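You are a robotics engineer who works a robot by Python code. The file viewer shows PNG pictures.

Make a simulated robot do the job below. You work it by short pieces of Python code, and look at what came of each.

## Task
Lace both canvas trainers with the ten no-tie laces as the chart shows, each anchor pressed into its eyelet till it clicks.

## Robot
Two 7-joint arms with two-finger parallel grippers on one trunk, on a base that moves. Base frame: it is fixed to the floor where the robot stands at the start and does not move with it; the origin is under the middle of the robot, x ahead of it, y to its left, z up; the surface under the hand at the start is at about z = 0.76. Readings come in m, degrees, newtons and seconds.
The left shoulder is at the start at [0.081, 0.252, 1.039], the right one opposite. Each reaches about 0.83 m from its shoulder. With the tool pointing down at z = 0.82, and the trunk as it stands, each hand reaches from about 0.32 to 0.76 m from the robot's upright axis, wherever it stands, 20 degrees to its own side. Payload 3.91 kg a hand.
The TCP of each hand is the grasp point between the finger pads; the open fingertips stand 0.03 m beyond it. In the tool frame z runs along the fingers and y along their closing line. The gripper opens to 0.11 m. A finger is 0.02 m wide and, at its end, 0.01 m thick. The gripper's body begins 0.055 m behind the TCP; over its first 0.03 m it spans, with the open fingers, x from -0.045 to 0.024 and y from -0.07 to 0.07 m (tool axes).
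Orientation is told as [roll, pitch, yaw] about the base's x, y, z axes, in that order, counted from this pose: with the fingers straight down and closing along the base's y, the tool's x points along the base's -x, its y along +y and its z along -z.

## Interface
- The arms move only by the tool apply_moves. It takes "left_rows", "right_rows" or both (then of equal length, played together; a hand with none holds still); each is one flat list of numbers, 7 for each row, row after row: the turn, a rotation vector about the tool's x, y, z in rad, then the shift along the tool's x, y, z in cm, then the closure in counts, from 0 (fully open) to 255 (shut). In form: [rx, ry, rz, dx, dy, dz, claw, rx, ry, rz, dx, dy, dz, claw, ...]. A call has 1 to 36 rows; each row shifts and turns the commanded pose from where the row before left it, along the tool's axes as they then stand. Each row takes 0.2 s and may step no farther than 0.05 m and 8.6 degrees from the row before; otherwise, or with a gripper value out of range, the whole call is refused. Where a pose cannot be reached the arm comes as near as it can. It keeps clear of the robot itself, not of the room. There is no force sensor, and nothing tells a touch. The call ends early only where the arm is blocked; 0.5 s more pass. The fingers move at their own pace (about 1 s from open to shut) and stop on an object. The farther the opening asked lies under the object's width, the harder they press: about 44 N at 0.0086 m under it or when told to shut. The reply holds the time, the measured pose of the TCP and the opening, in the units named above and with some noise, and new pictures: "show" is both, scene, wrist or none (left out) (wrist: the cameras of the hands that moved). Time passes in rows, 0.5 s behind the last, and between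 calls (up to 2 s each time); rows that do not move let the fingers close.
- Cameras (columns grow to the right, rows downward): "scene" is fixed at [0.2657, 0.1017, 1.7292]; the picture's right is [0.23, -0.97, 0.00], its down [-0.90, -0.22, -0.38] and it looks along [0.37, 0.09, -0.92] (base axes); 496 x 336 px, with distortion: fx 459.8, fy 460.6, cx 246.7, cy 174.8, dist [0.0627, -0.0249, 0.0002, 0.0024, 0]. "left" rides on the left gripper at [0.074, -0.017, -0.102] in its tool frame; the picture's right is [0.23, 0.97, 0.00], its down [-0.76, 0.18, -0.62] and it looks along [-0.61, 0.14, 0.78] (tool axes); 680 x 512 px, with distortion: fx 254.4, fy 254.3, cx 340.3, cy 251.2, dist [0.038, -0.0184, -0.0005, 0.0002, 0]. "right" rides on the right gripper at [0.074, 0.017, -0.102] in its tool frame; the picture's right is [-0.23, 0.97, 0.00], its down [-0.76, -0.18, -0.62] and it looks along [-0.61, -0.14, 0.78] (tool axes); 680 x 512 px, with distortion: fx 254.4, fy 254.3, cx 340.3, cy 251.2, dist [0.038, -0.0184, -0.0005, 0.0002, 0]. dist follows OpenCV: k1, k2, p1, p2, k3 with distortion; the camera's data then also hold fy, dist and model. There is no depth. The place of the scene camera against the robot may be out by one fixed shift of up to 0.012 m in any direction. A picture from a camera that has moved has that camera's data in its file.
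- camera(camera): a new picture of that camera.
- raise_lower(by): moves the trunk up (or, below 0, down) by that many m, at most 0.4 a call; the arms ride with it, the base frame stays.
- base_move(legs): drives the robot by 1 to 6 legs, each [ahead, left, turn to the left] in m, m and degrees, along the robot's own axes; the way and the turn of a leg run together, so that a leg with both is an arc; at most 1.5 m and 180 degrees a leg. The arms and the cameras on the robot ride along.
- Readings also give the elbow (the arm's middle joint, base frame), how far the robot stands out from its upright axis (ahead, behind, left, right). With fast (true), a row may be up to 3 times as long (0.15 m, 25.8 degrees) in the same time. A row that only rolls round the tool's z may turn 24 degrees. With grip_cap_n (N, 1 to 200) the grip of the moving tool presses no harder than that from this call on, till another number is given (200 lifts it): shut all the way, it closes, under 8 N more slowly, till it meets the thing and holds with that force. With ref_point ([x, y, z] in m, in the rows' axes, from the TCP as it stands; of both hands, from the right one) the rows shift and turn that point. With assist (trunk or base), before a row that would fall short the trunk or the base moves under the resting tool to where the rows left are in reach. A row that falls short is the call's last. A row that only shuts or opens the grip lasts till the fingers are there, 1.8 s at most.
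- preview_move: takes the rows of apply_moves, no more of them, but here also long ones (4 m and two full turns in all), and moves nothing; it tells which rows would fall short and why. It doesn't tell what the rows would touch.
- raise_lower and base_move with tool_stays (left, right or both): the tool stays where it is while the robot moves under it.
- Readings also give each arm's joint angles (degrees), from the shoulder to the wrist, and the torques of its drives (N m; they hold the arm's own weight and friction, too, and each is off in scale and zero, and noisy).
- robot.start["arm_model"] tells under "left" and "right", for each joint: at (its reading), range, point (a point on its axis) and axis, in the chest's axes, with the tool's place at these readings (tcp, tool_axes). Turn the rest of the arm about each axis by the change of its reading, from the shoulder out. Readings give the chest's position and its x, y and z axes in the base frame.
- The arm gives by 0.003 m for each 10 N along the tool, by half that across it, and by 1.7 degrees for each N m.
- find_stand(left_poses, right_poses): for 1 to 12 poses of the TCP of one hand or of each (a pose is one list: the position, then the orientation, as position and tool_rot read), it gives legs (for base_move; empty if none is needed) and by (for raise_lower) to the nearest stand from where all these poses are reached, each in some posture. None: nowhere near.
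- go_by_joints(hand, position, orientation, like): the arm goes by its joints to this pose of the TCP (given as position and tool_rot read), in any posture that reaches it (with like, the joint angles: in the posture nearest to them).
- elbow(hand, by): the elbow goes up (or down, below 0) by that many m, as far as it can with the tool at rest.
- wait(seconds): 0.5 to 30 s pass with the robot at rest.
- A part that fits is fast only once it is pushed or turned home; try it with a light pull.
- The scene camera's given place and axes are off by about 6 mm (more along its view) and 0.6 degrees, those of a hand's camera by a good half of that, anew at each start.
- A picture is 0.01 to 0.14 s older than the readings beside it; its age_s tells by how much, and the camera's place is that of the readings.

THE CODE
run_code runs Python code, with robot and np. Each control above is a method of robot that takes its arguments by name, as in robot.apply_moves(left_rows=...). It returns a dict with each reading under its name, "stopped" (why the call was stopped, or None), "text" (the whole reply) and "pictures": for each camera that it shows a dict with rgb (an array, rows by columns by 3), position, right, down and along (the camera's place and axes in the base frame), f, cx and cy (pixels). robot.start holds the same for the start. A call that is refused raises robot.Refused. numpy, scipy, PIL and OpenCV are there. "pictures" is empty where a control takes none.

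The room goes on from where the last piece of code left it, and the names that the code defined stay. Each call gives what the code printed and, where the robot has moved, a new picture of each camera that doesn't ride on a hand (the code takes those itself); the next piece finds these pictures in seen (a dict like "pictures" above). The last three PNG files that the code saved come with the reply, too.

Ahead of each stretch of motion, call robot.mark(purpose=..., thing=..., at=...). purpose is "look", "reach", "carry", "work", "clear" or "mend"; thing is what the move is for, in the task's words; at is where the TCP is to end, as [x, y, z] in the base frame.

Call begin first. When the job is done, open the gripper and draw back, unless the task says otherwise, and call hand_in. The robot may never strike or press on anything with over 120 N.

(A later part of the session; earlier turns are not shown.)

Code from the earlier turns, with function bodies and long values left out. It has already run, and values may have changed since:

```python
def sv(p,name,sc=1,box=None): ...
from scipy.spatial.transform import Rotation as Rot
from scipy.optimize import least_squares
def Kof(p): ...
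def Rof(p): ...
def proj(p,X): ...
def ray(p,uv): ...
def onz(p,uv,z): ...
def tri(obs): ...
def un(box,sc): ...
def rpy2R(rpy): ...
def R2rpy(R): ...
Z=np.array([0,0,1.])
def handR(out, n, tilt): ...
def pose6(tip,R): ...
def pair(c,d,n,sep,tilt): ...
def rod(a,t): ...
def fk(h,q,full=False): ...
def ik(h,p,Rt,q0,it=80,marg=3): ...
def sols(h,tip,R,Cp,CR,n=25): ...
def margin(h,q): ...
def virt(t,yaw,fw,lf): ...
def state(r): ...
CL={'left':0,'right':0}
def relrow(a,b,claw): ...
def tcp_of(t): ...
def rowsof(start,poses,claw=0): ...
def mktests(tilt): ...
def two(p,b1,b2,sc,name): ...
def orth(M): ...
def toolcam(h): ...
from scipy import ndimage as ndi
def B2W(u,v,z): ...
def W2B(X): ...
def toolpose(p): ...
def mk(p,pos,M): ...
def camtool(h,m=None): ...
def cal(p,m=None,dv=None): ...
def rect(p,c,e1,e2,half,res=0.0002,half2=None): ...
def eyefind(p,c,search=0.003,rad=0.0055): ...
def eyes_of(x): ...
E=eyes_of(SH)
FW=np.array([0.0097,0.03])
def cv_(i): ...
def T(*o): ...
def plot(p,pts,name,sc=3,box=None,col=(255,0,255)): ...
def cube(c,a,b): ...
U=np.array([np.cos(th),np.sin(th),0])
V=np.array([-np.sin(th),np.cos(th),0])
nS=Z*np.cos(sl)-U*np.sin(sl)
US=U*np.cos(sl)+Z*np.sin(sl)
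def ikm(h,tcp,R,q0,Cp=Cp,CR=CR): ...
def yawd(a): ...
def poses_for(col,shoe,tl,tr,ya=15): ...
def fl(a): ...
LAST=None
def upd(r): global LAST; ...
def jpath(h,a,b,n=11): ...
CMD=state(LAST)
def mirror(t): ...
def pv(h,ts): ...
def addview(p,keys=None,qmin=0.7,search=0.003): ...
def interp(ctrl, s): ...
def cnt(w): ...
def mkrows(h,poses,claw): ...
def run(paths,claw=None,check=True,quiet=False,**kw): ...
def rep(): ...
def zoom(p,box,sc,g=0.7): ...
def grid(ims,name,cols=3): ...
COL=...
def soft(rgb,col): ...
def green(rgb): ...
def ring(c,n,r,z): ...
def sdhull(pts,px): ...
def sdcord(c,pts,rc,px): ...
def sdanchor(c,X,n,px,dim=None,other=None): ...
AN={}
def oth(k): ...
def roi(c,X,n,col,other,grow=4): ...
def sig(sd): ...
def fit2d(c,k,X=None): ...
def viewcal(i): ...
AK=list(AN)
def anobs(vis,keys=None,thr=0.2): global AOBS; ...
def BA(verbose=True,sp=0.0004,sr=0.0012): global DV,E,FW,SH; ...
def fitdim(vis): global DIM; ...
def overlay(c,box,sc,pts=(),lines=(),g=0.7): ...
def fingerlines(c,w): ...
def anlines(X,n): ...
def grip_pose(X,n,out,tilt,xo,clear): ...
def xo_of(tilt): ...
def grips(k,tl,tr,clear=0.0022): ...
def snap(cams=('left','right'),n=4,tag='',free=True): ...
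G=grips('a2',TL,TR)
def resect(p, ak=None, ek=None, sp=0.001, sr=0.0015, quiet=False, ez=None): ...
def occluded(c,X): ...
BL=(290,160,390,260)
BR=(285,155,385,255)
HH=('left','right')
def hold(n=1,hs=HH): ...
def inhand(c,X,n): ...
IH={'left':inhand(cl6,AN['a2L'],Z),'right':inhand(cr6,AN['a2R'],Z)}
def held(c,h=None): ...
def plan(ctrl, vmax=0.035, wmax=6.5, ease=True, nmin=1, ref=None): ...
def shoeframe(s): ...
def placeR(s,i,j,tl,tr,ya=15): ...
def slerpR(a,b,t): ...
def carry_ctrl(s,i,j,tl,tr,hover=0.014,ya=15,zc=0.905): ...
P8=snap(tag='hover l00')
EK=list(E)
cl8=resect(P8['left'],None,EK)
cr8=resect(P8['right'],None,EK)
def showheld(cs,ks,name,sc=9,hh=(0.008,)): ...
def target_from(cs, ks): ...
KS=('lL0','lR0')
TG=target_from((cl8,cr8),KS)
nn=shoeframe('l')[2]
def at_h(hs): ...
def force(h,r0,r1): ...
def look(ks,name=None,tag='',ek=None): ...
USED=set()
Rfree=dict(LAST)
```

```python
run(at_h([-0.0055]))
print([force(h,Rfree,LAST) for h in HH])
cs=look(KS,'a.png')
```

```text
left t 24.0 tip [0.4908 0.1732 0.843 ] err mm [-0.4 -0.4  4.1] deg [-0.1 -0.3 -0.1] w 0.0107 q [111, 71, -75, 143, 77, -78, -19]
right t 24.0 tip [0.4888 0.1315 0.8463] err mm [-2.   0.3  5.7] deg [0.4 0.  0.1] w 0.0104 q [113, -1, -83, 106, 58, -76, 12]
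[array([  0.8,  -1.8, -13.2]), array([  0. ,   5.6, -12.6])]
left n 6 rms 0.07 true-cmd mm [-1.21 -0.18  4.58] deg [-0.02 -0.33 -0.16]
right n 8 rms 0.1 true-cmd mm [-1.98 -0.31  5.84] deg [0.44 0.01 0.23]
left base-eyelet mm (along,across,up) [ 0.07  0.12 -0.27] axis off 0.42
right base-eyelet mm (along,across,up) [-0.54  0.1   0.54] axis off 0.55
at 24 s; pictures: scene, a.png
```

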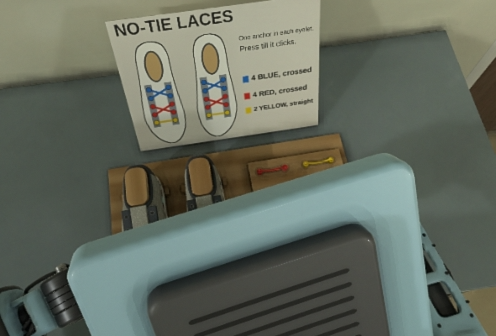

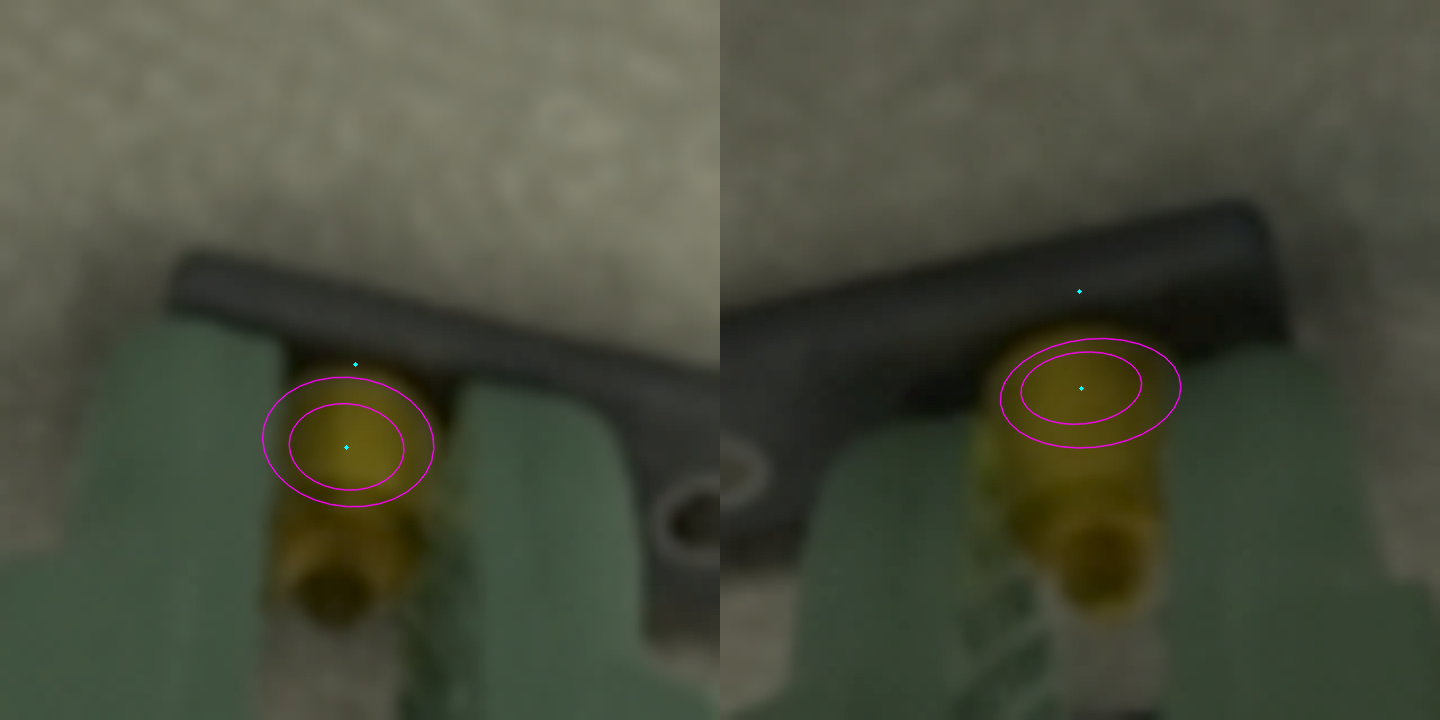

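```python
run(at_h([-0.0075]))
print([force(h,Rfree,LAST) for h in HH])
cs=look(KS,'a.png')
robot.mark(purpose='work',thing='light pull on the yellow anchors',at=fl(TG['right'][0]+nn*0.0018))
run(at_h([-0.003,0.0005,0.0018]))
print([force(h,Rfree,LAST) for h in HH])
cs=look(KS,'b.png')
```

```text
left t 24.4 tip [0.491  0.1732 0.8429] err mm [-1.  -0.4  5.9] deg [-0.1 -0.6 -0. ] w 0.0108 q [111, 71, -75, 143, 76, -78, -19]
right t 24.4 tip [0.49   0.1317 0.846 ] err mm [-1.4  0.5  7.2] deg [ 0.6 -0.   0.2] w 0.0104 q [113, -1, -83, 106, 58, -76, 12]
[array([  0.4,  -2. , -16.4]), array([  0.6,   5.6, -16.6])]
left n 6 rms 0.1 true-cmd mm [-1.82 -0.26  6.32] deg [-0.04 -0.53 -0.11]
right n 8 rms 0.1 true-cmd mm [-2.61 -0.33  7.67] deg [ 0.63 -0.08  0.31]
left base-eyelet mm (along,across,up) [ 0.05  0.04 -0.43] axis off 0.62
right base-eyelet mm (along,across,up) [-0.55  0.11  0.45] axis off 0.76
left t 25.3 tip [0.4902 0.1744 0.843 ] err mm [ 1.3  0.7 -2.7] deg [-0.1 -0.1 -0. ] w 0.0108 q [111, 71, -74, 143, 77, -78, -19]
right t 25.3 tip [0.4884 0.1313 0.8463] err mm [ 0.1  0.3 -1.3] deg [0.2 0.4 0.2] w 0.0104 q [113, -2, -83, 106, 58, -77, 12]
[array([-1.1,  0.8,  2.1]), array([ 2. , -0.3,  1.2])]
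left n 5 rms 0.09 true-cmd mm [ 0.84  0.02 -1.89] deg [-0.07 -0.13 -0.05]
right n 8 rms 0.23 true-cmd mm [ 0.73  0.33 -1.3 ] deg [-0.02  0.32  0.09]
left base-eyelet mm (along,across,up) [-0.02  0.3   0.25] axis off 0.23
right base-eyelet mm (along,across,up) [-0.23  0.67  0.26] axis off 0.35
at 25 s; pictures: scene, a.png, b.png
```

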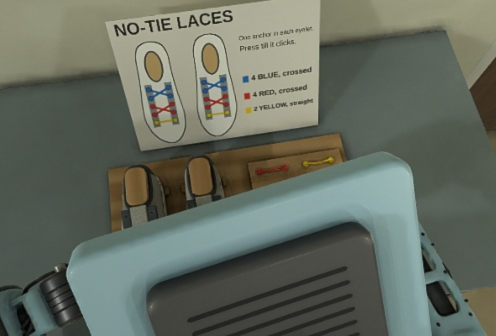

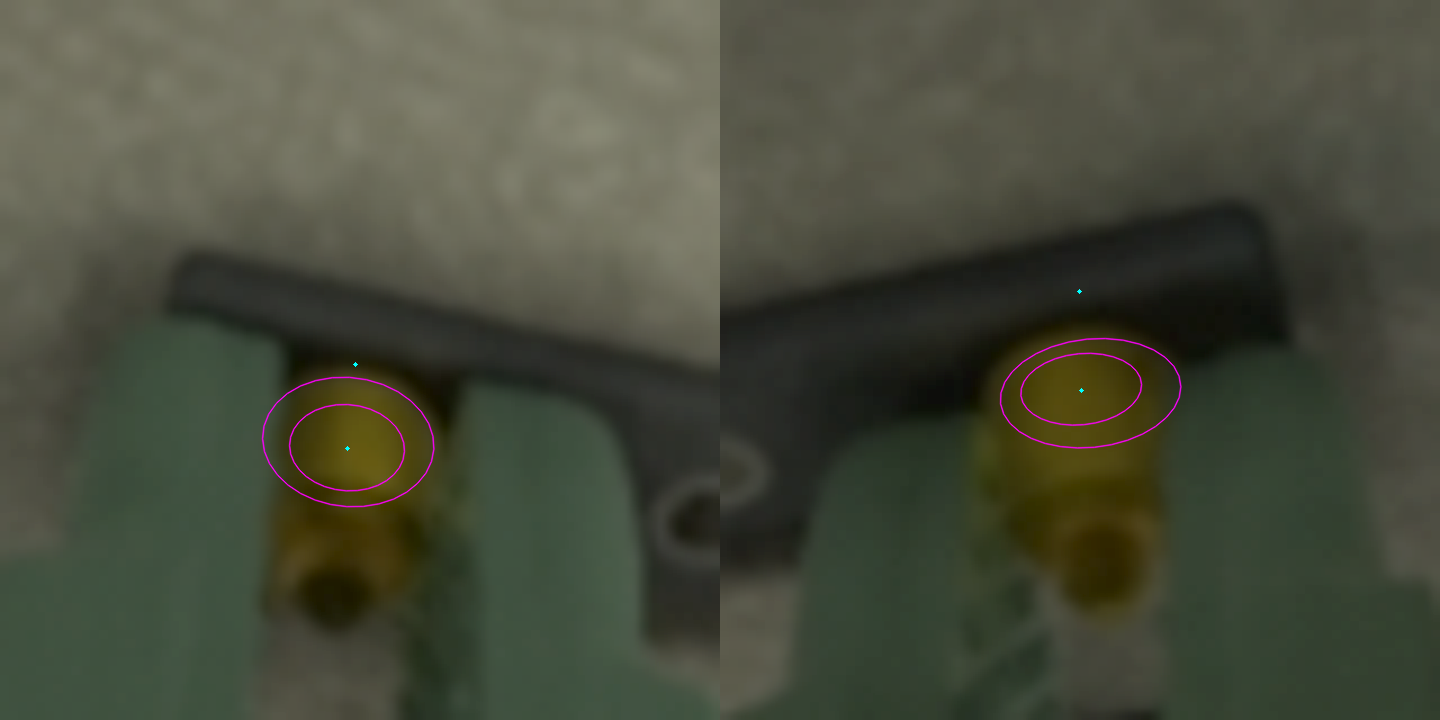

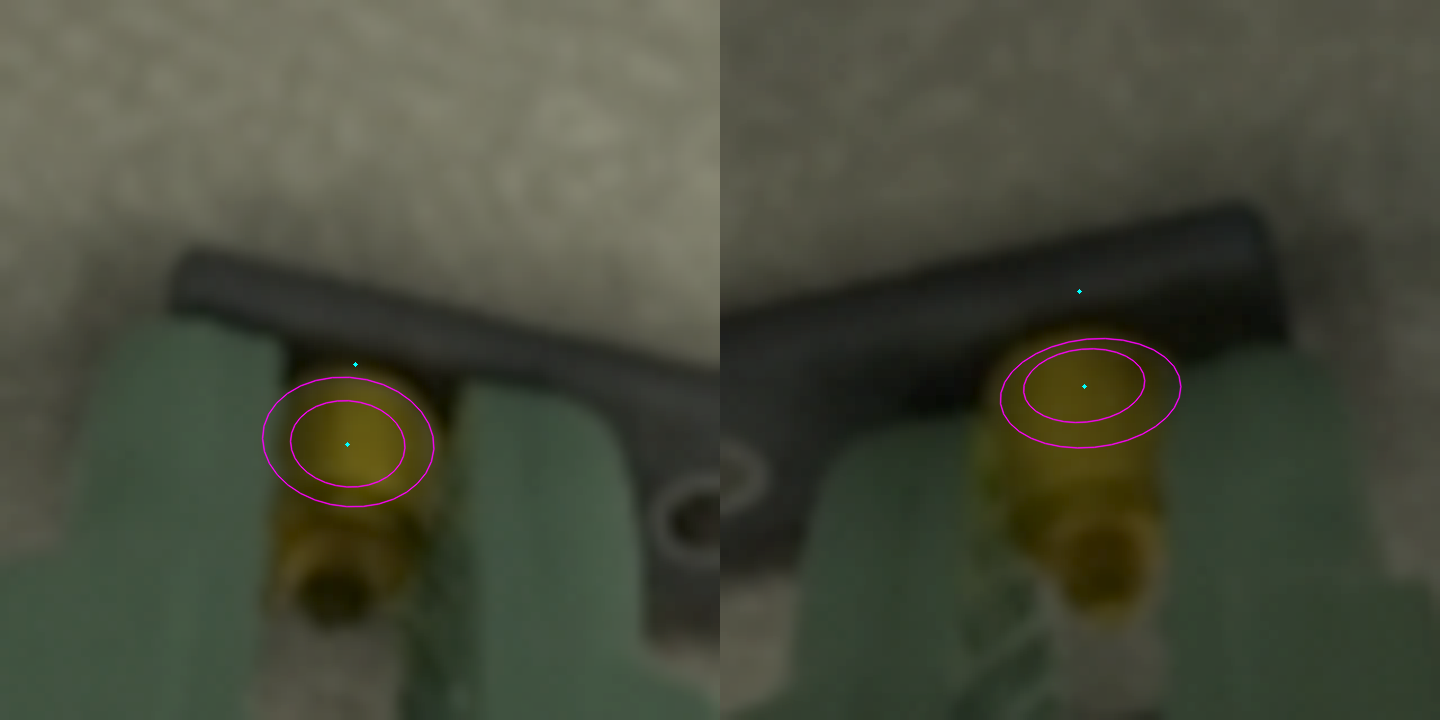

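```python
def release(hup=0.024):
    robot.mark(purpose='clear',thing='lace in the trainer',at=fl(TG['right'][0]+nn*hup))
    run(at_h([0.0,0.0,0.0,0.004,0.013,0.021,hup]),{h:[CL[h]]+[cnt(0.015)]*6 for h in HH})
release();USED|={'lL0','lR0'}
P9=snap(tag='after l00')
cs=[resect(P9[h],None,[k for k in EK if k not in USED and k[0]=='l']) for h in HH]
def showseated(cs,ks,name,sc=7):
    ims=[]
    for c in cs:
        box=(230,130,450,270) if c['cam']=='left' else (200,120,420,260)
        ims.append(overlay(c,box,sc,lines=sum([anlines(E[k],nS) for k in ks if k[1]==c['cam'][0].upper()],[])))
    grid(ims,name,1)
showseated(cs,USED,'a.png',5)
```

```text
left t 27.5 tip [0.4832 0.1743 0.8672] err mm [1.5 0.6 0.4] deg [ 0.1  0.4 -0.1] w 0.0146 q [114, 71, -72, 144, 82, -81, -19]
right t 27.5 tip [0.4816 0.1321 0.8703] err mm [0.  1.1 1.7] deg [0.2 0.  0.2] w 0.0153 q [115, -2, -81, 108, 60, -79, 13]
left n 6 rms 0.08 true-cmd mm [1.48 0.33 0.5 ] deg [ 0.01  0.15 -0.03]
right n 6 rms 0.14 true-cmd mm [0.32 0.08 0.89] deg [ 0.06 -0.14  0.15]
at 28 s; pictures: scene, a.png
```

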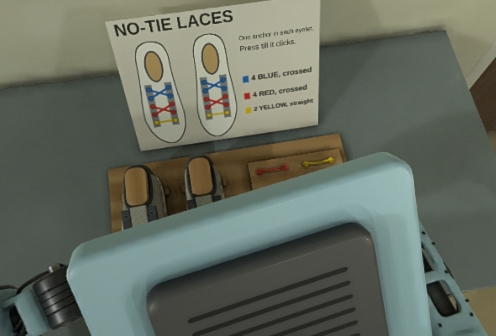

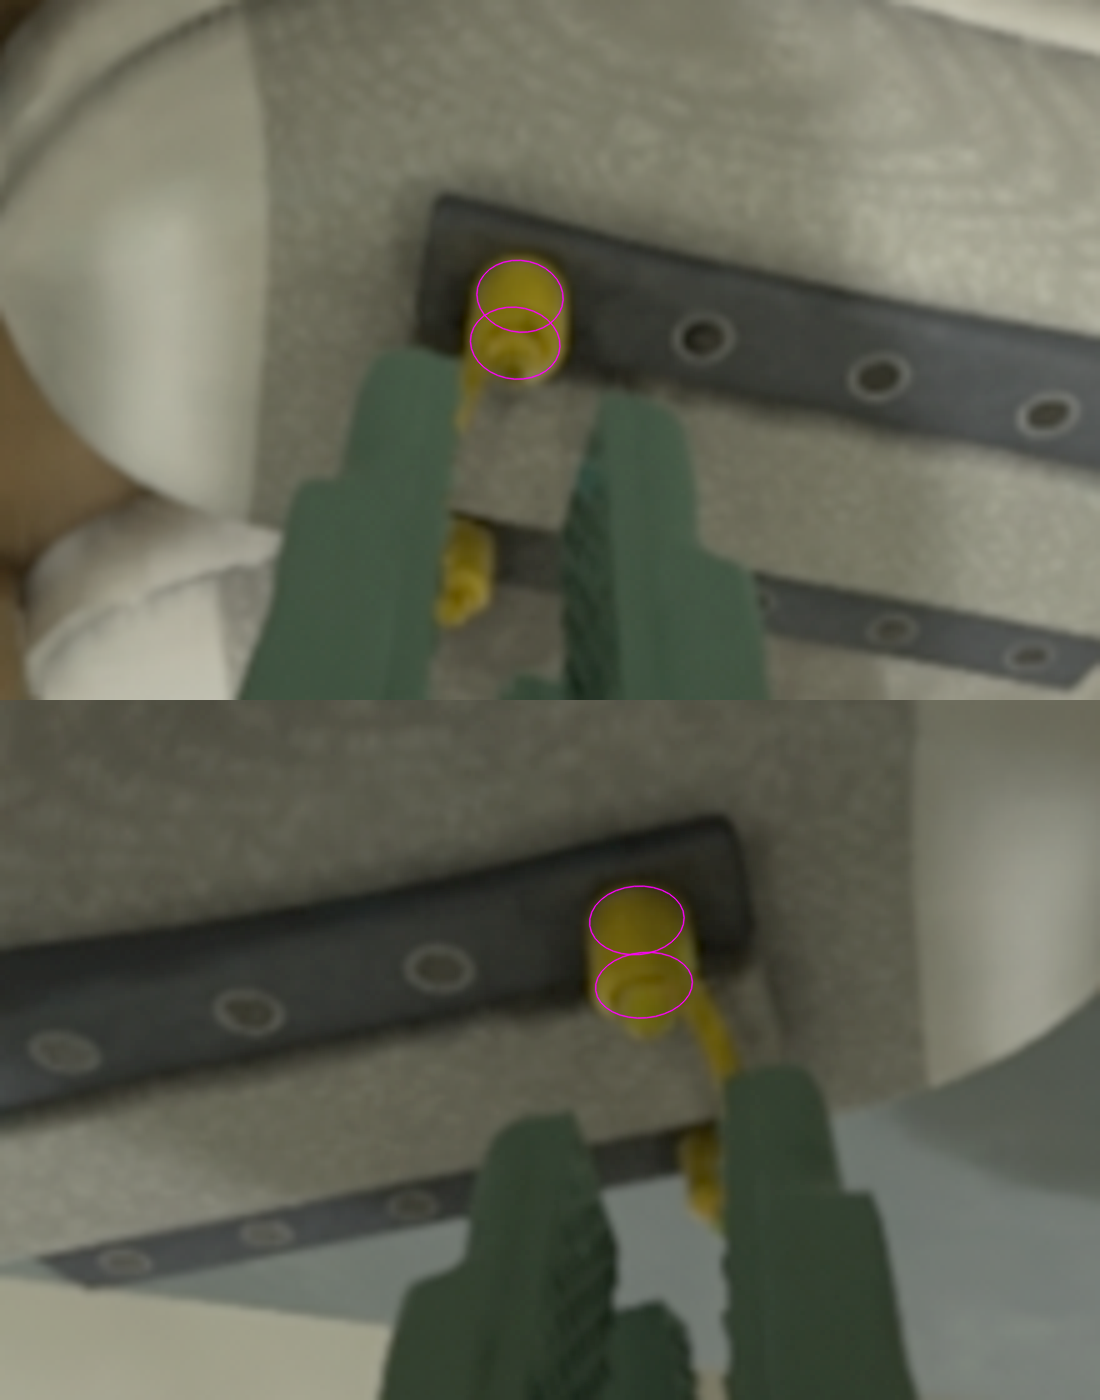

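```python
GONE={'a2'}
def holefind(c,X,search=0.003,rad=0.0045):
    res=0.0002;k=int(round(rad/res));s=int(round(search/res))
    im=rect(c,X,-V,-U,(k+s)*res,res).astype(float).mean(2);n=im.shape[0]//2
    bg=np.percentile(im,75);d=np.clip((bg*0.75-im)/(bg*0.75-im.min()+1e-6),0,1)
    if im.min()>0.6*bg: return None
    lab,nl=ndi.label(d>0.1);l=lab[np.unravel_index(ndi.gaussian_filter(d,5).argmax(),d.shape)]
    if l==0: return None
    m=lab==l;area=m.sum()*res*res
    if not(1.0e-5<area<3.4e-5) or m[0].any() or m[-1].any() or m[:,0].any() or m[:,-1].any(): return None
    i,j=ndi.center_of_mass(d*m);return proj(c,X-V*(j-n)*res-U*(i-n)*res)[0]
def resect(p,ak=None,ek=None,hk=None,sp=0.001,sr=0.0015,quiet=False):
    dv=np.zeros(6)
    for it in range(2):
        c=cal(p,None,dv);ob=[]
        for k in (ak or []):
            a=fit2d(c,k)
            if a and a[1]<0.2: ob.append((k,AN[k]+0.005*Z,a[0],0.35))
        for k in (hk or []):
            X=AN[k]-0.0004*Z;uv=proj(c,X)[0]
            if not(15<uv[0]<665 and 15<uv[1]<290) or (X-c['position'])@c['along']<0.03: continue
            w=holefind(c,X)
            if w is not None and np.abs(w-uv).max()<4: ob.append((k+'h',X,w,0.3))
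        for k in (ek or []):
            uv=proj(c,E[k])[0];d=c['position']-E[k]
            if not(12<uv[0]<668 and 12<uv[1]<300) or (d@nS)/np.linalg.norm(d)<0.25 or -d@c['along']<0.03: continue
            if occluded(c,E[k]): continue
            w,q=eyefind(c,E[k],0.003 if it==0 else 0.0012)
            if w is not None and q>0.6: ob.append((k,E[k],w,0.2))
        if not ob: break
        def f(x): return np.r_[((proj(cal(p,None,x),[o[1] for o in ob])-[o[2] for o in ob])/np.array([o[3] for o in ob])[:,None]).ravel(),x[:3]/sp,x[3:]/sr]
        s=least_squares(f,dv,loss='soft_l1',f_scale=2,x_scale=1e-3);dv=s.x
    t,R=p['tp'];tp=(t+dv[:3],Rot.from_rotvec(dv[3:]).as_matrix()@R);c=cal(p,None,dv);c['true']=tp;c['ob']=ob
    if not quiet: print(p['cam'],'n',len(ob),'rms',round(float(np.sqrt(((proj(c,[o[1] for o in ob])-[o[2] for o in ob])**2).mean())),2) if ob else None,'true-cmd mm',np.round(W2B(tp[0]+FW[1]*tp[1][:,2]-p['cmd'][0]-FW[1]*p['cmd'][1][:,2])*1e3,2))
    return c
def xo_of(tilt): return float(np.interp(tilt,[6,12,28,34],[0.008,0.007,0.0038,0.0036]))
TIP={h:np.array([0,0,0.03]) for h in HH}
def rack_path(k,tl,tr,zc):
    G=grips(k,tl,tr);g={h:G[h][0]+G[h][1]@TIP[h] for h in HH};a={h:CMD[h][0]+CMD[h][1]@TIP[h] for h in HH}
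    m0=(a['left']+a['right'])/2;m1=(g['left']+g['right'])/2;d0=a['left']-m0;d1=g['left']-m1;b0=W2B(m0);b1=W2B(m1)
    mids=[(m0+nS*max(0.01,zc-b0[2])/nS[2],0.1),(B2W(b1[0]*0.9+b0[0]*0.1,min(-0.095,b1[1]+0.05),zc),0.75),(m1+Z*0.035,1.0)]
    out={h:[] for h in HH}
    for m,t in mids:
        d=d0*(1-t)+d1*t
        for h,sg in (('left',1),('right',-1)): out[h].append((m+sg*d,slerpR(CMD[h][1],G[h][1],t)))
    for h in HH: out[h].append((g[h],G[h][1]))
    return plan(out,ref=TIP,vmax=0.035),G
def rackres(p,k,quiet=False):
    return [resect(p[h],[a for a in AK if a[:2] not in GONE and a[:2]!=k],None,[a for a in AK if a[:2] in GONE],quiet=quiet) for h in HH]
def showpath(pa,ref=TIP):
    for a,b in zip(pa['left'],pa['right']):
        x=a[0]+a[1]@ref['left'];y=b[0]+b[1]@ref['right'];print(np.round(W2B(x),3),np.round(W2B(y),3))
def to_rack(k,tl,tr,zc=0.905,**kw):
    global G
    pa,G=rack_path(k,tl,tr,zc)
    robot.mark(purpose='reach',thing=COL[k]+' lace in the rack',at=fl(G['right'][0]))
    n=len(pa['left']);run(pa,{h:np.where(np.arange(n)<2,CL[h],cnt(0.022)) for h in HH},**kw)
    p=snap(tag='at '+k);cs=rackres(p,k);ims=[]
    for c,box,sd in zip(cs,(BL,BR),'LR'):
        t,R=c['true'];print(c['cam'],'anchor in tool mm',np.round(R.T@(AN[k+sd]-t)*1e3,2),'planned',np.round(G[c['cam']][1].T@(AN[k+sd]-G[c['cam']][0])*1e3,2))
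        ims.append(overlay(c,box,6,lines=anlines(AN[k+sd],Z)))
    grid(ims,'a.png',2);return cs
pa,G=rack_path('a0',12,28,0.895);showpath(pa)
cs=to_rack('a0',12,28,0.895)
```

```text
[0.477 0.165 0.88 ] [0.476 0.122 0.881]
[0.47  0.133 0.889] [0.47  0.089 0.891]
[0.465 0.099 0.893] [0.464 0.055 0.895]
[0.46  0.065 0.894] [0.46  0.02  0.896]
[0.456 0.031 0.894] [ 0.456 -0.015  0.896]
[ 0.452 -0.003  0.892] [ 0.452 -0.049  0.894]
[ 0.449 -0.037  0.887] [ 0.448 -0.084  0.889]
[ 0.445 -0.069  0.876] [ 0.445 -0.117  0.878]
[ 0.442 -0.093  0.852] [ 0.442 -0.141  0.854]
[ 0.441 -0.105  0.819] [ 0.441 -0.153  0.822]
[ 0.44  -0.108  0.796] [ 0.44  -0.157  0.799]
[ 0.44  -0.109  0.785] [ 0.44  -0.158  0.787]
left t 30.4 tip [ 0.4406 -0.1089  0.7846] err mm [ 0.3  0.1 -0. ] deg [-0.2 -0.  -0. ] w 0.0215 q [113, 14, -88, 118, 78, -83, 14]
right t 30.4 tip [ 0.4404 -0.1556  0.7873] err mm [0.1 2.1 0.1] deg [0.1 0.1 0. ] w 0.0221 q [94, 52, -70, 137, 80, -72, -10]
left n 6 rms 0.3 true-cmd mm [ 1.23 -0.17 -1.04]
right n 9 rms 0.44 true-cmd mm [ 0.42  0.88 -0.41]
left anchor in tool mm [ 3.08 -1.23 30.95] planned [ 3.13  0.   32.01]
right anchor in tool mm [ 7.78  0.42 31.35] planned [ 7.19 -0.   32.13]
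at 30 s; pictures: scene, a.png
```

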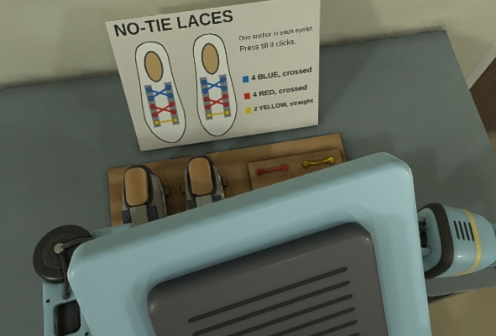

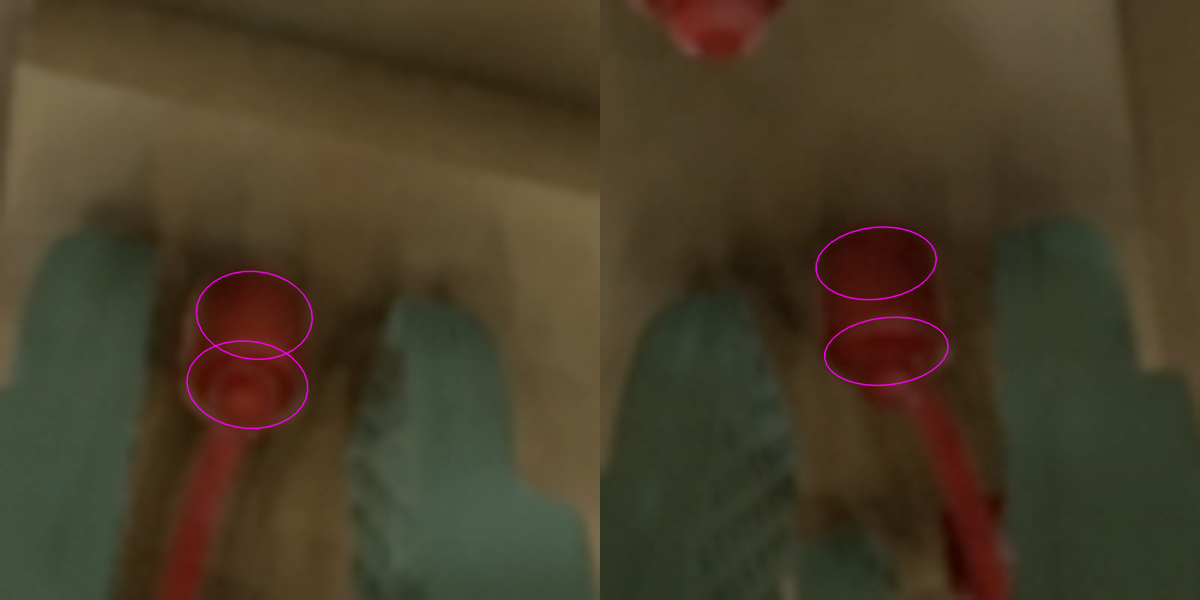

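```python
YH={'left':-0.0001,'right':0.0}
def grab(k,cs):
    global IH
    tg={}
    for c,sd in zip(cs,'LR'):
        h=c['cam'];t,R=c['true'];want=G[h][1].T@(AN[k+sd]-G[h][0]);want[1]=YH[h]
        d=AN[k+sd]-(t+R@want);d=np.clip(W2B(d),-0.003,0.003);d[2]*=0.7;d[1]*=0.7
        tg[h]=[(CMD[h][0]+B2W(*d),CMD[h][1])]*2
    robot.mark(purpose='reach',thing=COL[k]+' lace anchors',at=fl(tg['right'][0][0]))
    run(tg,{h:[CL[h],cnt(0.006)] for h in HH})
    p=snap(tag='gripped '+k,free=False);cs=rackres(p,k);IH={}
    for c,sd in zip(cs,'LR'):
        h=c['cam'];x,n=inhand(c,AN[k+sd],Z);print(h,'in hand',np.round(x*1e3,2));x[1]=YH[h];n[1]=0;IH[h]=(x,n/np.linalg.norm(n))
    GONE.add(k);assert all(0.009<LAST[h+'_width']<0.012 for h in HH)
    return cs
def eyes_free(s,ks=()): return [k for k in EK if k[0]==s and k not in USED and k not in ks]
def carry(k,s,i,j,tl,tr,ya=14,zc=0.905,hover=0.016,**kw):
    global KS,TG,nn,Rfree
    ctrl,ref=carry_ctrl(s,i,j,tl,tr,hover=hover,ya=ya,zc=zc)
    keep=dict(CMD);lift={h:[(CMD[h][0]+Z*d,CMD[h][1]) for d in (0.005,0.014)] for h in HH}
    for h in HH:
        CMD[h]=lift[h][-1];ctrl[h]=[(CMD[h][0]+CMD[h][1]@ref[h]+Z*0.025,CMD[h][1])]+ctrl[h]
    pa=plan(ctrl,ref=ref,vmax=0.032);CMD.update(keep)
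    pa={h:lift[h]+pa[h] for h in HH}
    robot.mark(purpose='carry',thing=COL[k]+' lace to the '+{'l':'left','r':'right'}[s]+' trainer',at=fl(pa['right'][-1][0]))
    run(pa,**kw)
    return aim(s,i,j)
def aim(s,i,j):
    global KS,TG,nn,Rfree
    p=snap(tag='hover');KS=(s+'L%d'%i,s+'R%d'%j)
    cs=[resect(p[h],None,eyes_free(s)) for h in HH]
    for c in cs: print([(o[0],np.round(proj(c,o[1])[0]-o[2],1).tolist()) for o in c['ob']])
    showheld(cs,KS,'b.png');TG=target_from(cs,KS);nn=shoeframe(s)[2];Rfree=dict(LAST)
    grid([zoom(p['left'],(130,90,590,300),3,0.8),zoom(p['right'],(90,80,550,290),3,0.8)],'l.png',1)
    return cs
cg=grab('a0',cs)
cs=carry('a0','l',1,2,12,28,zc=0.895)
```

```text
left t 31.3 tip [ 0.4386 -0.1087  0.7862] err mm [-0.6  0.2  0.8] deg [-0.3 -0.   0. ] w 0.0108 q [113, 14, -88, 118, 78, -83, 15]
right t 31.3 tip [ 0.4413 -0.1575  0.788 ] err mm [1.5 0.8 0.5] deg [0.1 0.3 0.2] w 0.0103 q [94, 52, -70, 137, 80, -72, -11]
left n 8 rms 0.42 true-cmd mm [ 1.58 -0.24 -1.05]
right n 8 rms 0.39 true-cmd mm [0.24 1.08 0.77]
left in hand [ 3.19 -0.46 31.66]
right in hand [ 8.11 -0.2  32.82]
left t 35.0 tip [0.5088 0.1717 0.8656] err mm [-0.7 -0.1 -1.1] deg [ 0.  -0.2 -0.1] w 0.0108 q [113, 69, -72, 141, 78, -81, -5]
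right t 35.0 tip [0.5297 0.131  0.878 ] err mm [-0.4  0.9  0.3] deg [-0.  -0.   0.1] w 0.0102 q [117, -2, -77, 95, 72, -77, -14]
left n 5 rms 0.06 true-cmd mm [-0.3  -0.23 -0.53]
right n 5 rms 0.13 true-cmd mm [0.73 0.92 0.54]
[('lL1', [0.1, 0.0]), ('lL2', [0.0, -0.1]), ('lL3', [-0.0, -0.0]), ('lL4', [0.0, 0.1]), ('lR4', [-0.1, 0.0])]
[('lR1', [-0.1, -0.2]), ('lR2', [0.0, -0.1]), ('lR3', [-0.1, 0.1]), ('lL4', [0.1, 0.3]), ('lR4', [0.0, 0.1])]
left base-eyelet mm (along,across,up) [-0.44 -0.23 15.59] axis off 0.23
right base-eyelet mm (along,across,up) [ 0.9   0.93 16.28] axis off 0.2
at 35 s; pictures: scene, b.png, l.png
```

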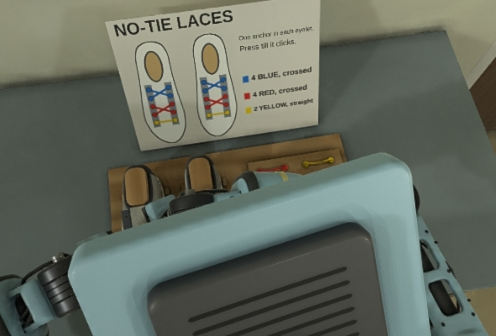

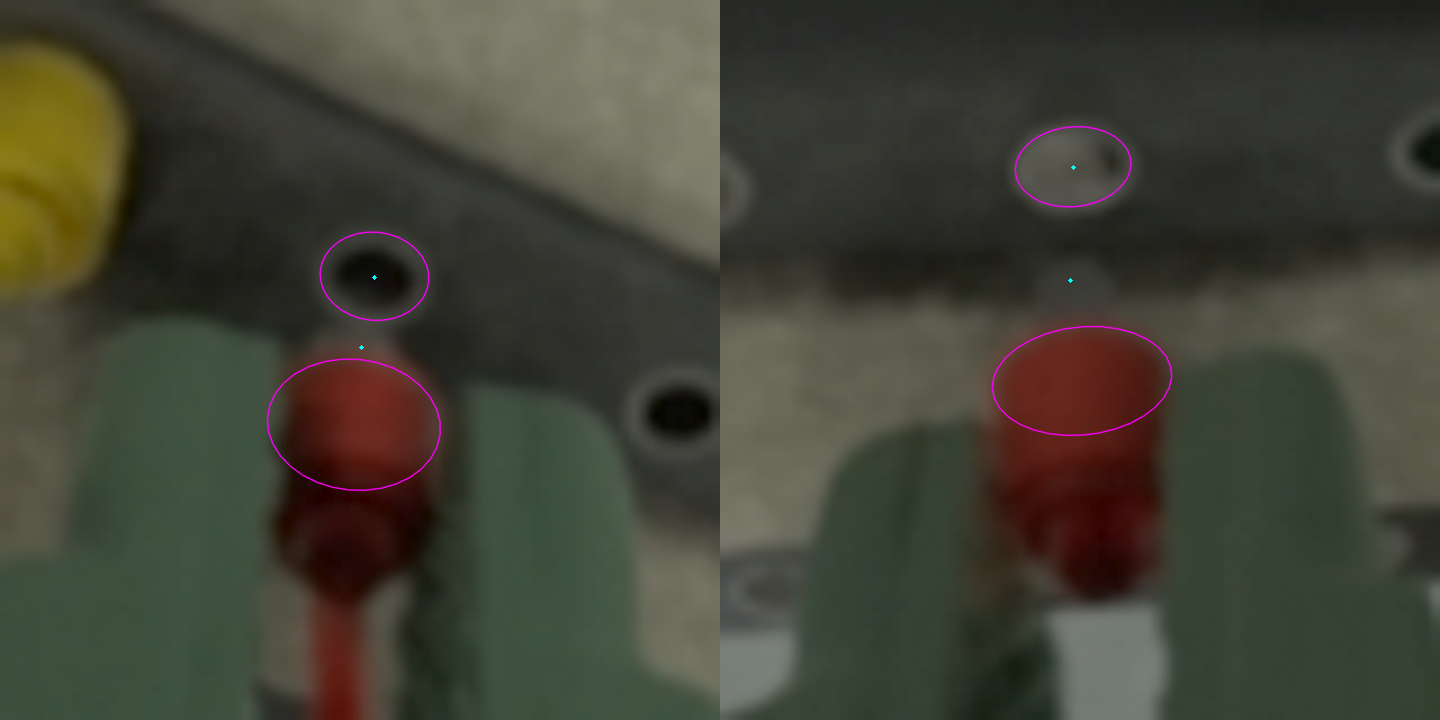

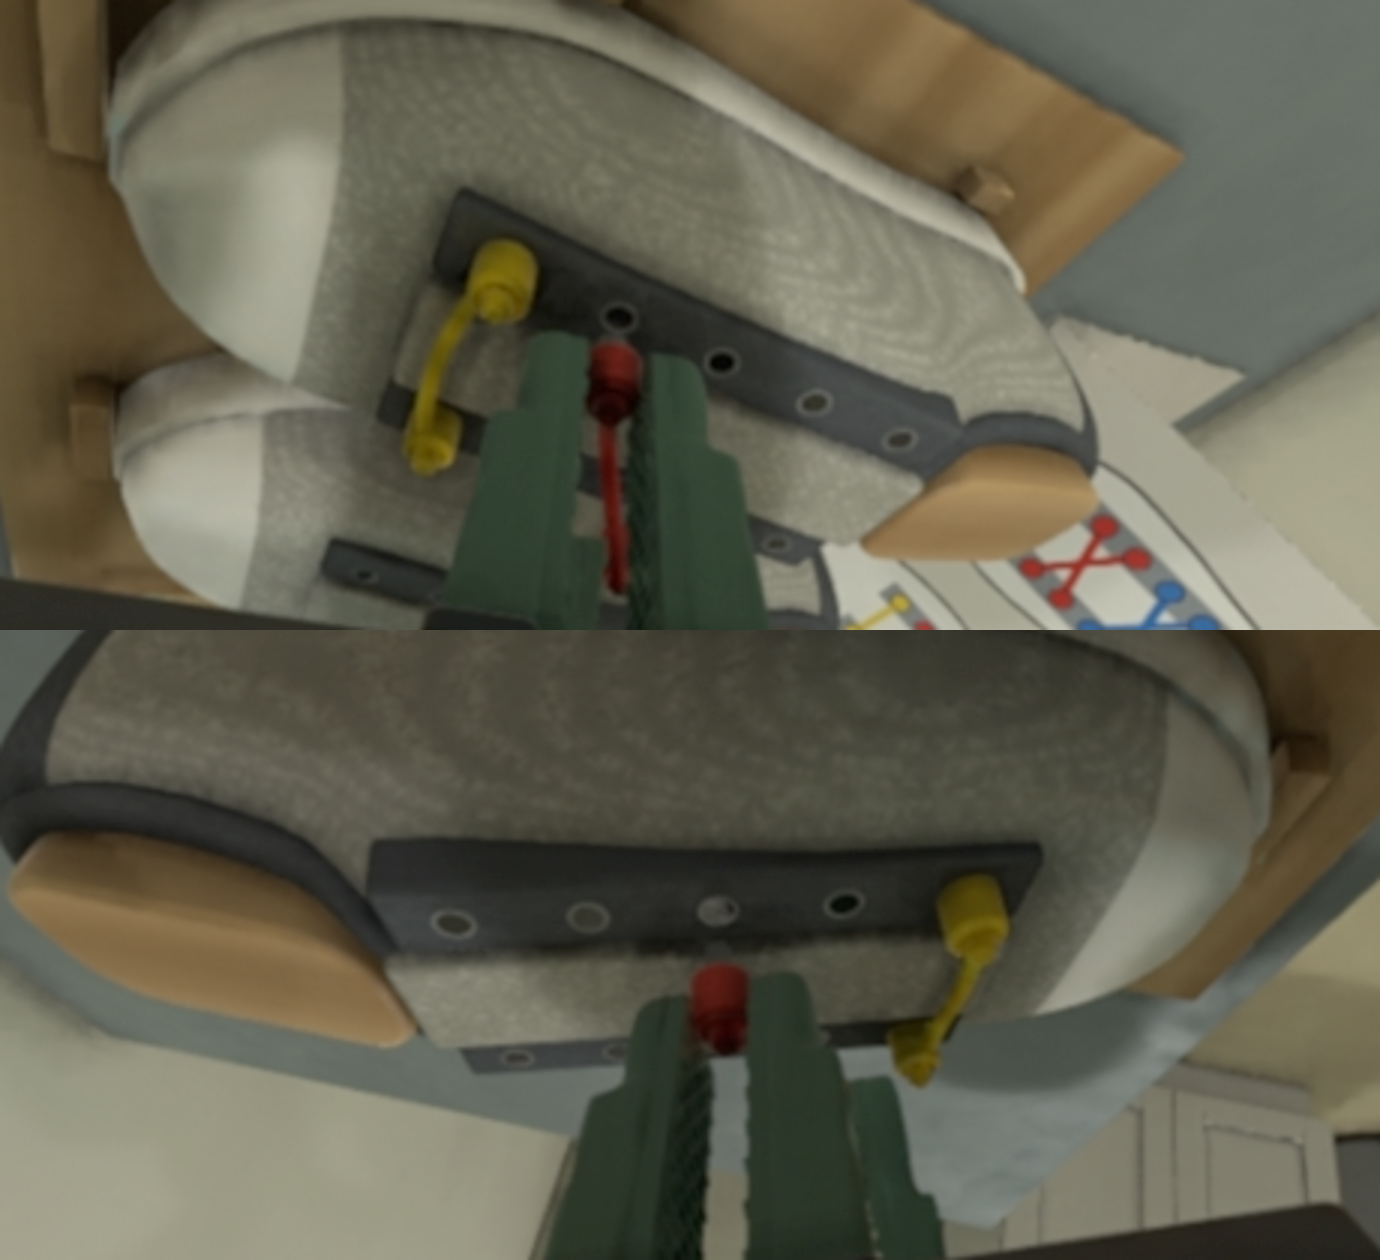

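```python
def look(ks,name='a.png'):
    p=snap(tag='look',free=False);cs=[resect(p[h],None,eyes_free(ks[0][0],ks)) for h in HH]
    showheld(cs,ks,name);print('force',[force(h,Rfree,LAST).tolist() for h in HH])
    return cs,[float((held(c)[0]-E[k])@nn) for c,k in zip(cs,ks)]
def press(col,mid=True):
    robot.mark(purpose='work',thing='press the '+col+' anchors into their eyelets',at=fl(TG['right'][0]))
    if mid:
        run(at_h([0.012,0.008,0.005,0.002,-0.001]),quiet=True)
        cs,hs=look(KS)
        if max(hs)>0.0056: print('NOT ENTERING',hs);return cs,hs
        run(at_h([-0.004,-0.006,-0.0075]))
    else: run(at_h([0.012,0.008,0.005,0.002,-0.001,-0.004,-0.006,-0.0075]))
    return look(KS)
def pull(col,hs):
    robot.mark(purpose='work',thing='light pull on the '+col+' anchors',at=fl(TG['right'][0]))
    run({h:[(TG[h][0]+nn*d,TG[h][1]) for d in (-0.003,s,s+0.0015)] for h,s in zip(HH,hs)})
    return look(KS,'b.png')
cs,hs=press('red')
if max(hs)<0.0012: cs2,hs2=pull('red',hs)
```

```text
left n 2 rms 0.07 true-cmd mm [-1.42  0.29  2.34]
right n 4 rms 0.18 true-cmd mm [-1.2   0.46  4.42]
left base-eyelet mm (along,across,up) [-0.15  0.54  2.08] axis off 0.5
right base-eyelet mm (along,across,up) [-0.59 -0.39  3.26] axis off 0.55
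force [[-0.2, -1.7, -6.9], [-1.9, 0.6, -8.0]]
left t 37.2 tip [0.5136 0.1716 0.852 ] err mm [-3.6 -0.5  7. ] deg [ 0.2 -0.5 -0.1] w 0.0108 q [111, 69, -73, 140, 74, -78, -6]
right t 37.2 tip [0.5347 0.1312 0.8609] err mm [-2.2  1.7  6. ] deg [ 0.4 -0.5  0.1] w 0.0103 q [115, -1, -79, 94, 70, -74, -15]
left n 2 rms 0.05 true-cmd mm [-2.84  0.07  6.49]
right n 4 rms 0.14 true-cmd mm [-1.95  1.    6.98]
left base-eyelet mm (along,across,up) [-0.2   0.33 -0.03] axis off 0.51
right base-eyelet mm (along,across,up) [-0.47  0.15 -0.58] axis off 0.74
force [[0.9, -2.9, -15.2], [-2.8, 0.2, -12.2]]
left t 38.0 tip [0.5135 0.1715 0.8522] err mm [-0.6 -0.5 -1.2] deg [ 0.1  0.1 -0.1] w 0.0108 q [111, 69, -73, 140, 75, -79, -6]
right t 38.0 tip [0.5348 0.1313 0.8611] err mm [ 0.7  2.  -1.7] deg [-0.   0.1  0. ] w 0.0103 q [115, -1, -79, 94, 71, -75, -15]
left n 2 rms 0.1 true-cmd mm [ 0.03  0.05 -1.96]
right n 4 rms 0.17 true-cmd mm [ 0.92  1.32 -1.07]
left base-eyelet mm (along,across,up) [-0.15  0.28  0.01] axis off 0.27
right base-eyelet mm (along,across,up) [-0.33  0.4  -0.67] axis off 0.19
force [[-0.2, 2.5, 6.5], [-0.2, -2.7, 1.0]]
at 38 s; pictures: scene, a.png, b.png
```

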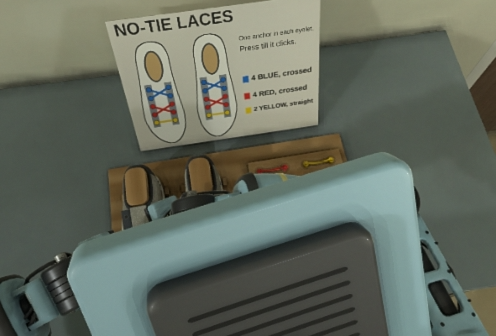

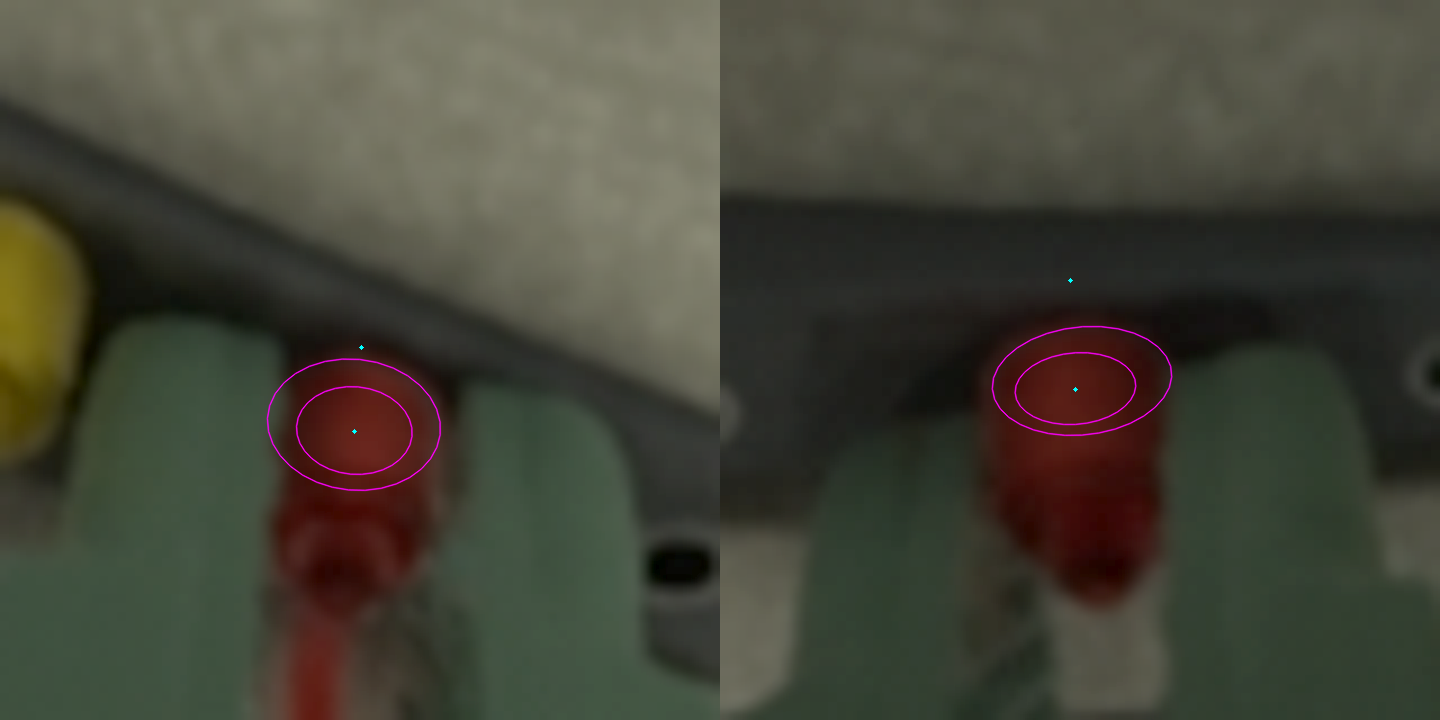

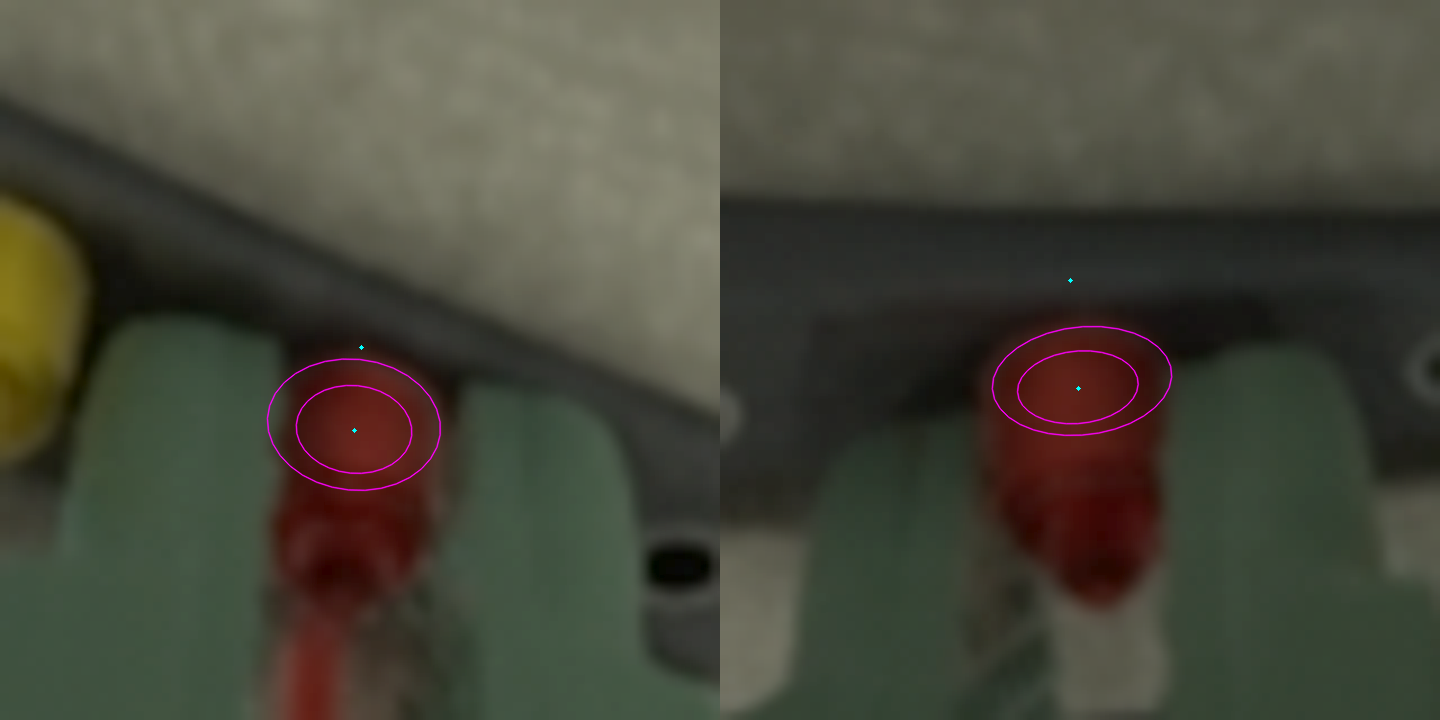

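```python
SEAT={'lL0':('yellow','lR0'),'lR0':('yellow','lL0')}
def done(col):
    USED.update(KS);SEAT[KS[0]]=(col,KS[1]);SEAT[KS[1]]=(col,KS[0])
def rel_rows(hs):
    pre={h:[(TG[h][0]+nn*(s+d),TG[h][1]) for d in (0,0,0,0.004,0.014)] for h,s in zip(HH,hs)}
    return pre,{h:[CL[h]]+[cnt(0.015)]*4 for h in HH}
def release_to_rack(hs,k,tl,tr,zc=0.905,dry=False,**kw):
    global G
    pre,cl=rel_rows(hs);keep=dict(CMD)
    for h in HH: CMD[h]=pre[h][-1]
    pa,G=rack_path(k,tl,tr,zc);CMD.update(keep)
    if dry:
        showpath(pa);print(robot.preview_move(**{h+'_rows':mkrows(h,pre[h]+pa[h],200) for h in HH})['text']);return
    robot.mark(purpose='clear',thing='lace in the trainer',at=fl(pre['right'][-1][0]))
    run(pre,cl,quiet=True)
    p=snap(tag='released');cs=[resect(p[h],None,eyes_free(KS[0][0]),quiet=True) for h in HH]
    showseated(cs,[k_ for k_ in USED if k_[0]==KS[0][0]],'l.png',5)
    return to_rack(k,tl,tr,zc,**kw)
done('red')
release_to_rack(hs,'a4',6,33,0.92,dry=True)
```

```text
[0.508 0.168 0.882] [0.527 0.125 0.891]
[0.518 0.144 0.902] [0.535 0.1   0.911]
[0.534 0.115 0.911] [0.549 0.07  0.919]
[0.552 0.086 0.915] [0.565 0.041 0.923]
[0.57  0.057 0.916] [0.582 0.011 0.924]
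[0.589 0.028 0.916] [ 0.599 -0.018  0.923]
[ 0.608 -0.     0.914] [ 0.616 -0.047  0.921]
[ 0.626 -0.029  0.909] [ 0.633 -0.076  0.915]
[ 0.644 -0.057  0.9  ] [ 0.649 -0.105  0.906]
[ 0.659 -0.081  0.882] [ 0.662 -0.13   0.887]
[ 0.666 -0.095  0.851] [ 0.668 -0.144  0.856]
[ 0.67  -0.104  0.818] [ 0.671 -0.153  0.823]
[ 0.671 -0.107  0.795] [ 0.672 -0.157  0.8  ]
[ 0.672 -0.107  0.784] [ 0.672 -0.157  0.788]
every row is in reach
at 38 s; pictures: scene
```

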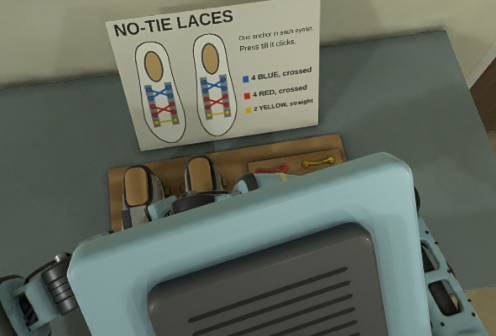

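```python
def loop(z,v0,hw=0.02,u0=0.612,u1=0.683): return [B2W(u,v0+v,z) for u,v in ((u0,-hw),(u1,-hw),(u1,hw),(u0,hw),(u0,-hw))]
c=resect(P8['right'],None,EK,quiet=True);c2_=resect(P8['left'],None,EK,quiet=True)
grid([overlay(c,(70,170,240,260),7,lines=[loop(0.883,0.1495)]),overlay(c2_,(440,190,610,280),7,lines=[loop(0.883,0.1495)]),overlay(viewcal(4),(400,120,570,210),7,lines=[loop(0.883,0.0214)])],'a.png',1)
```

```text
at 38 s; pictures: a.png
```

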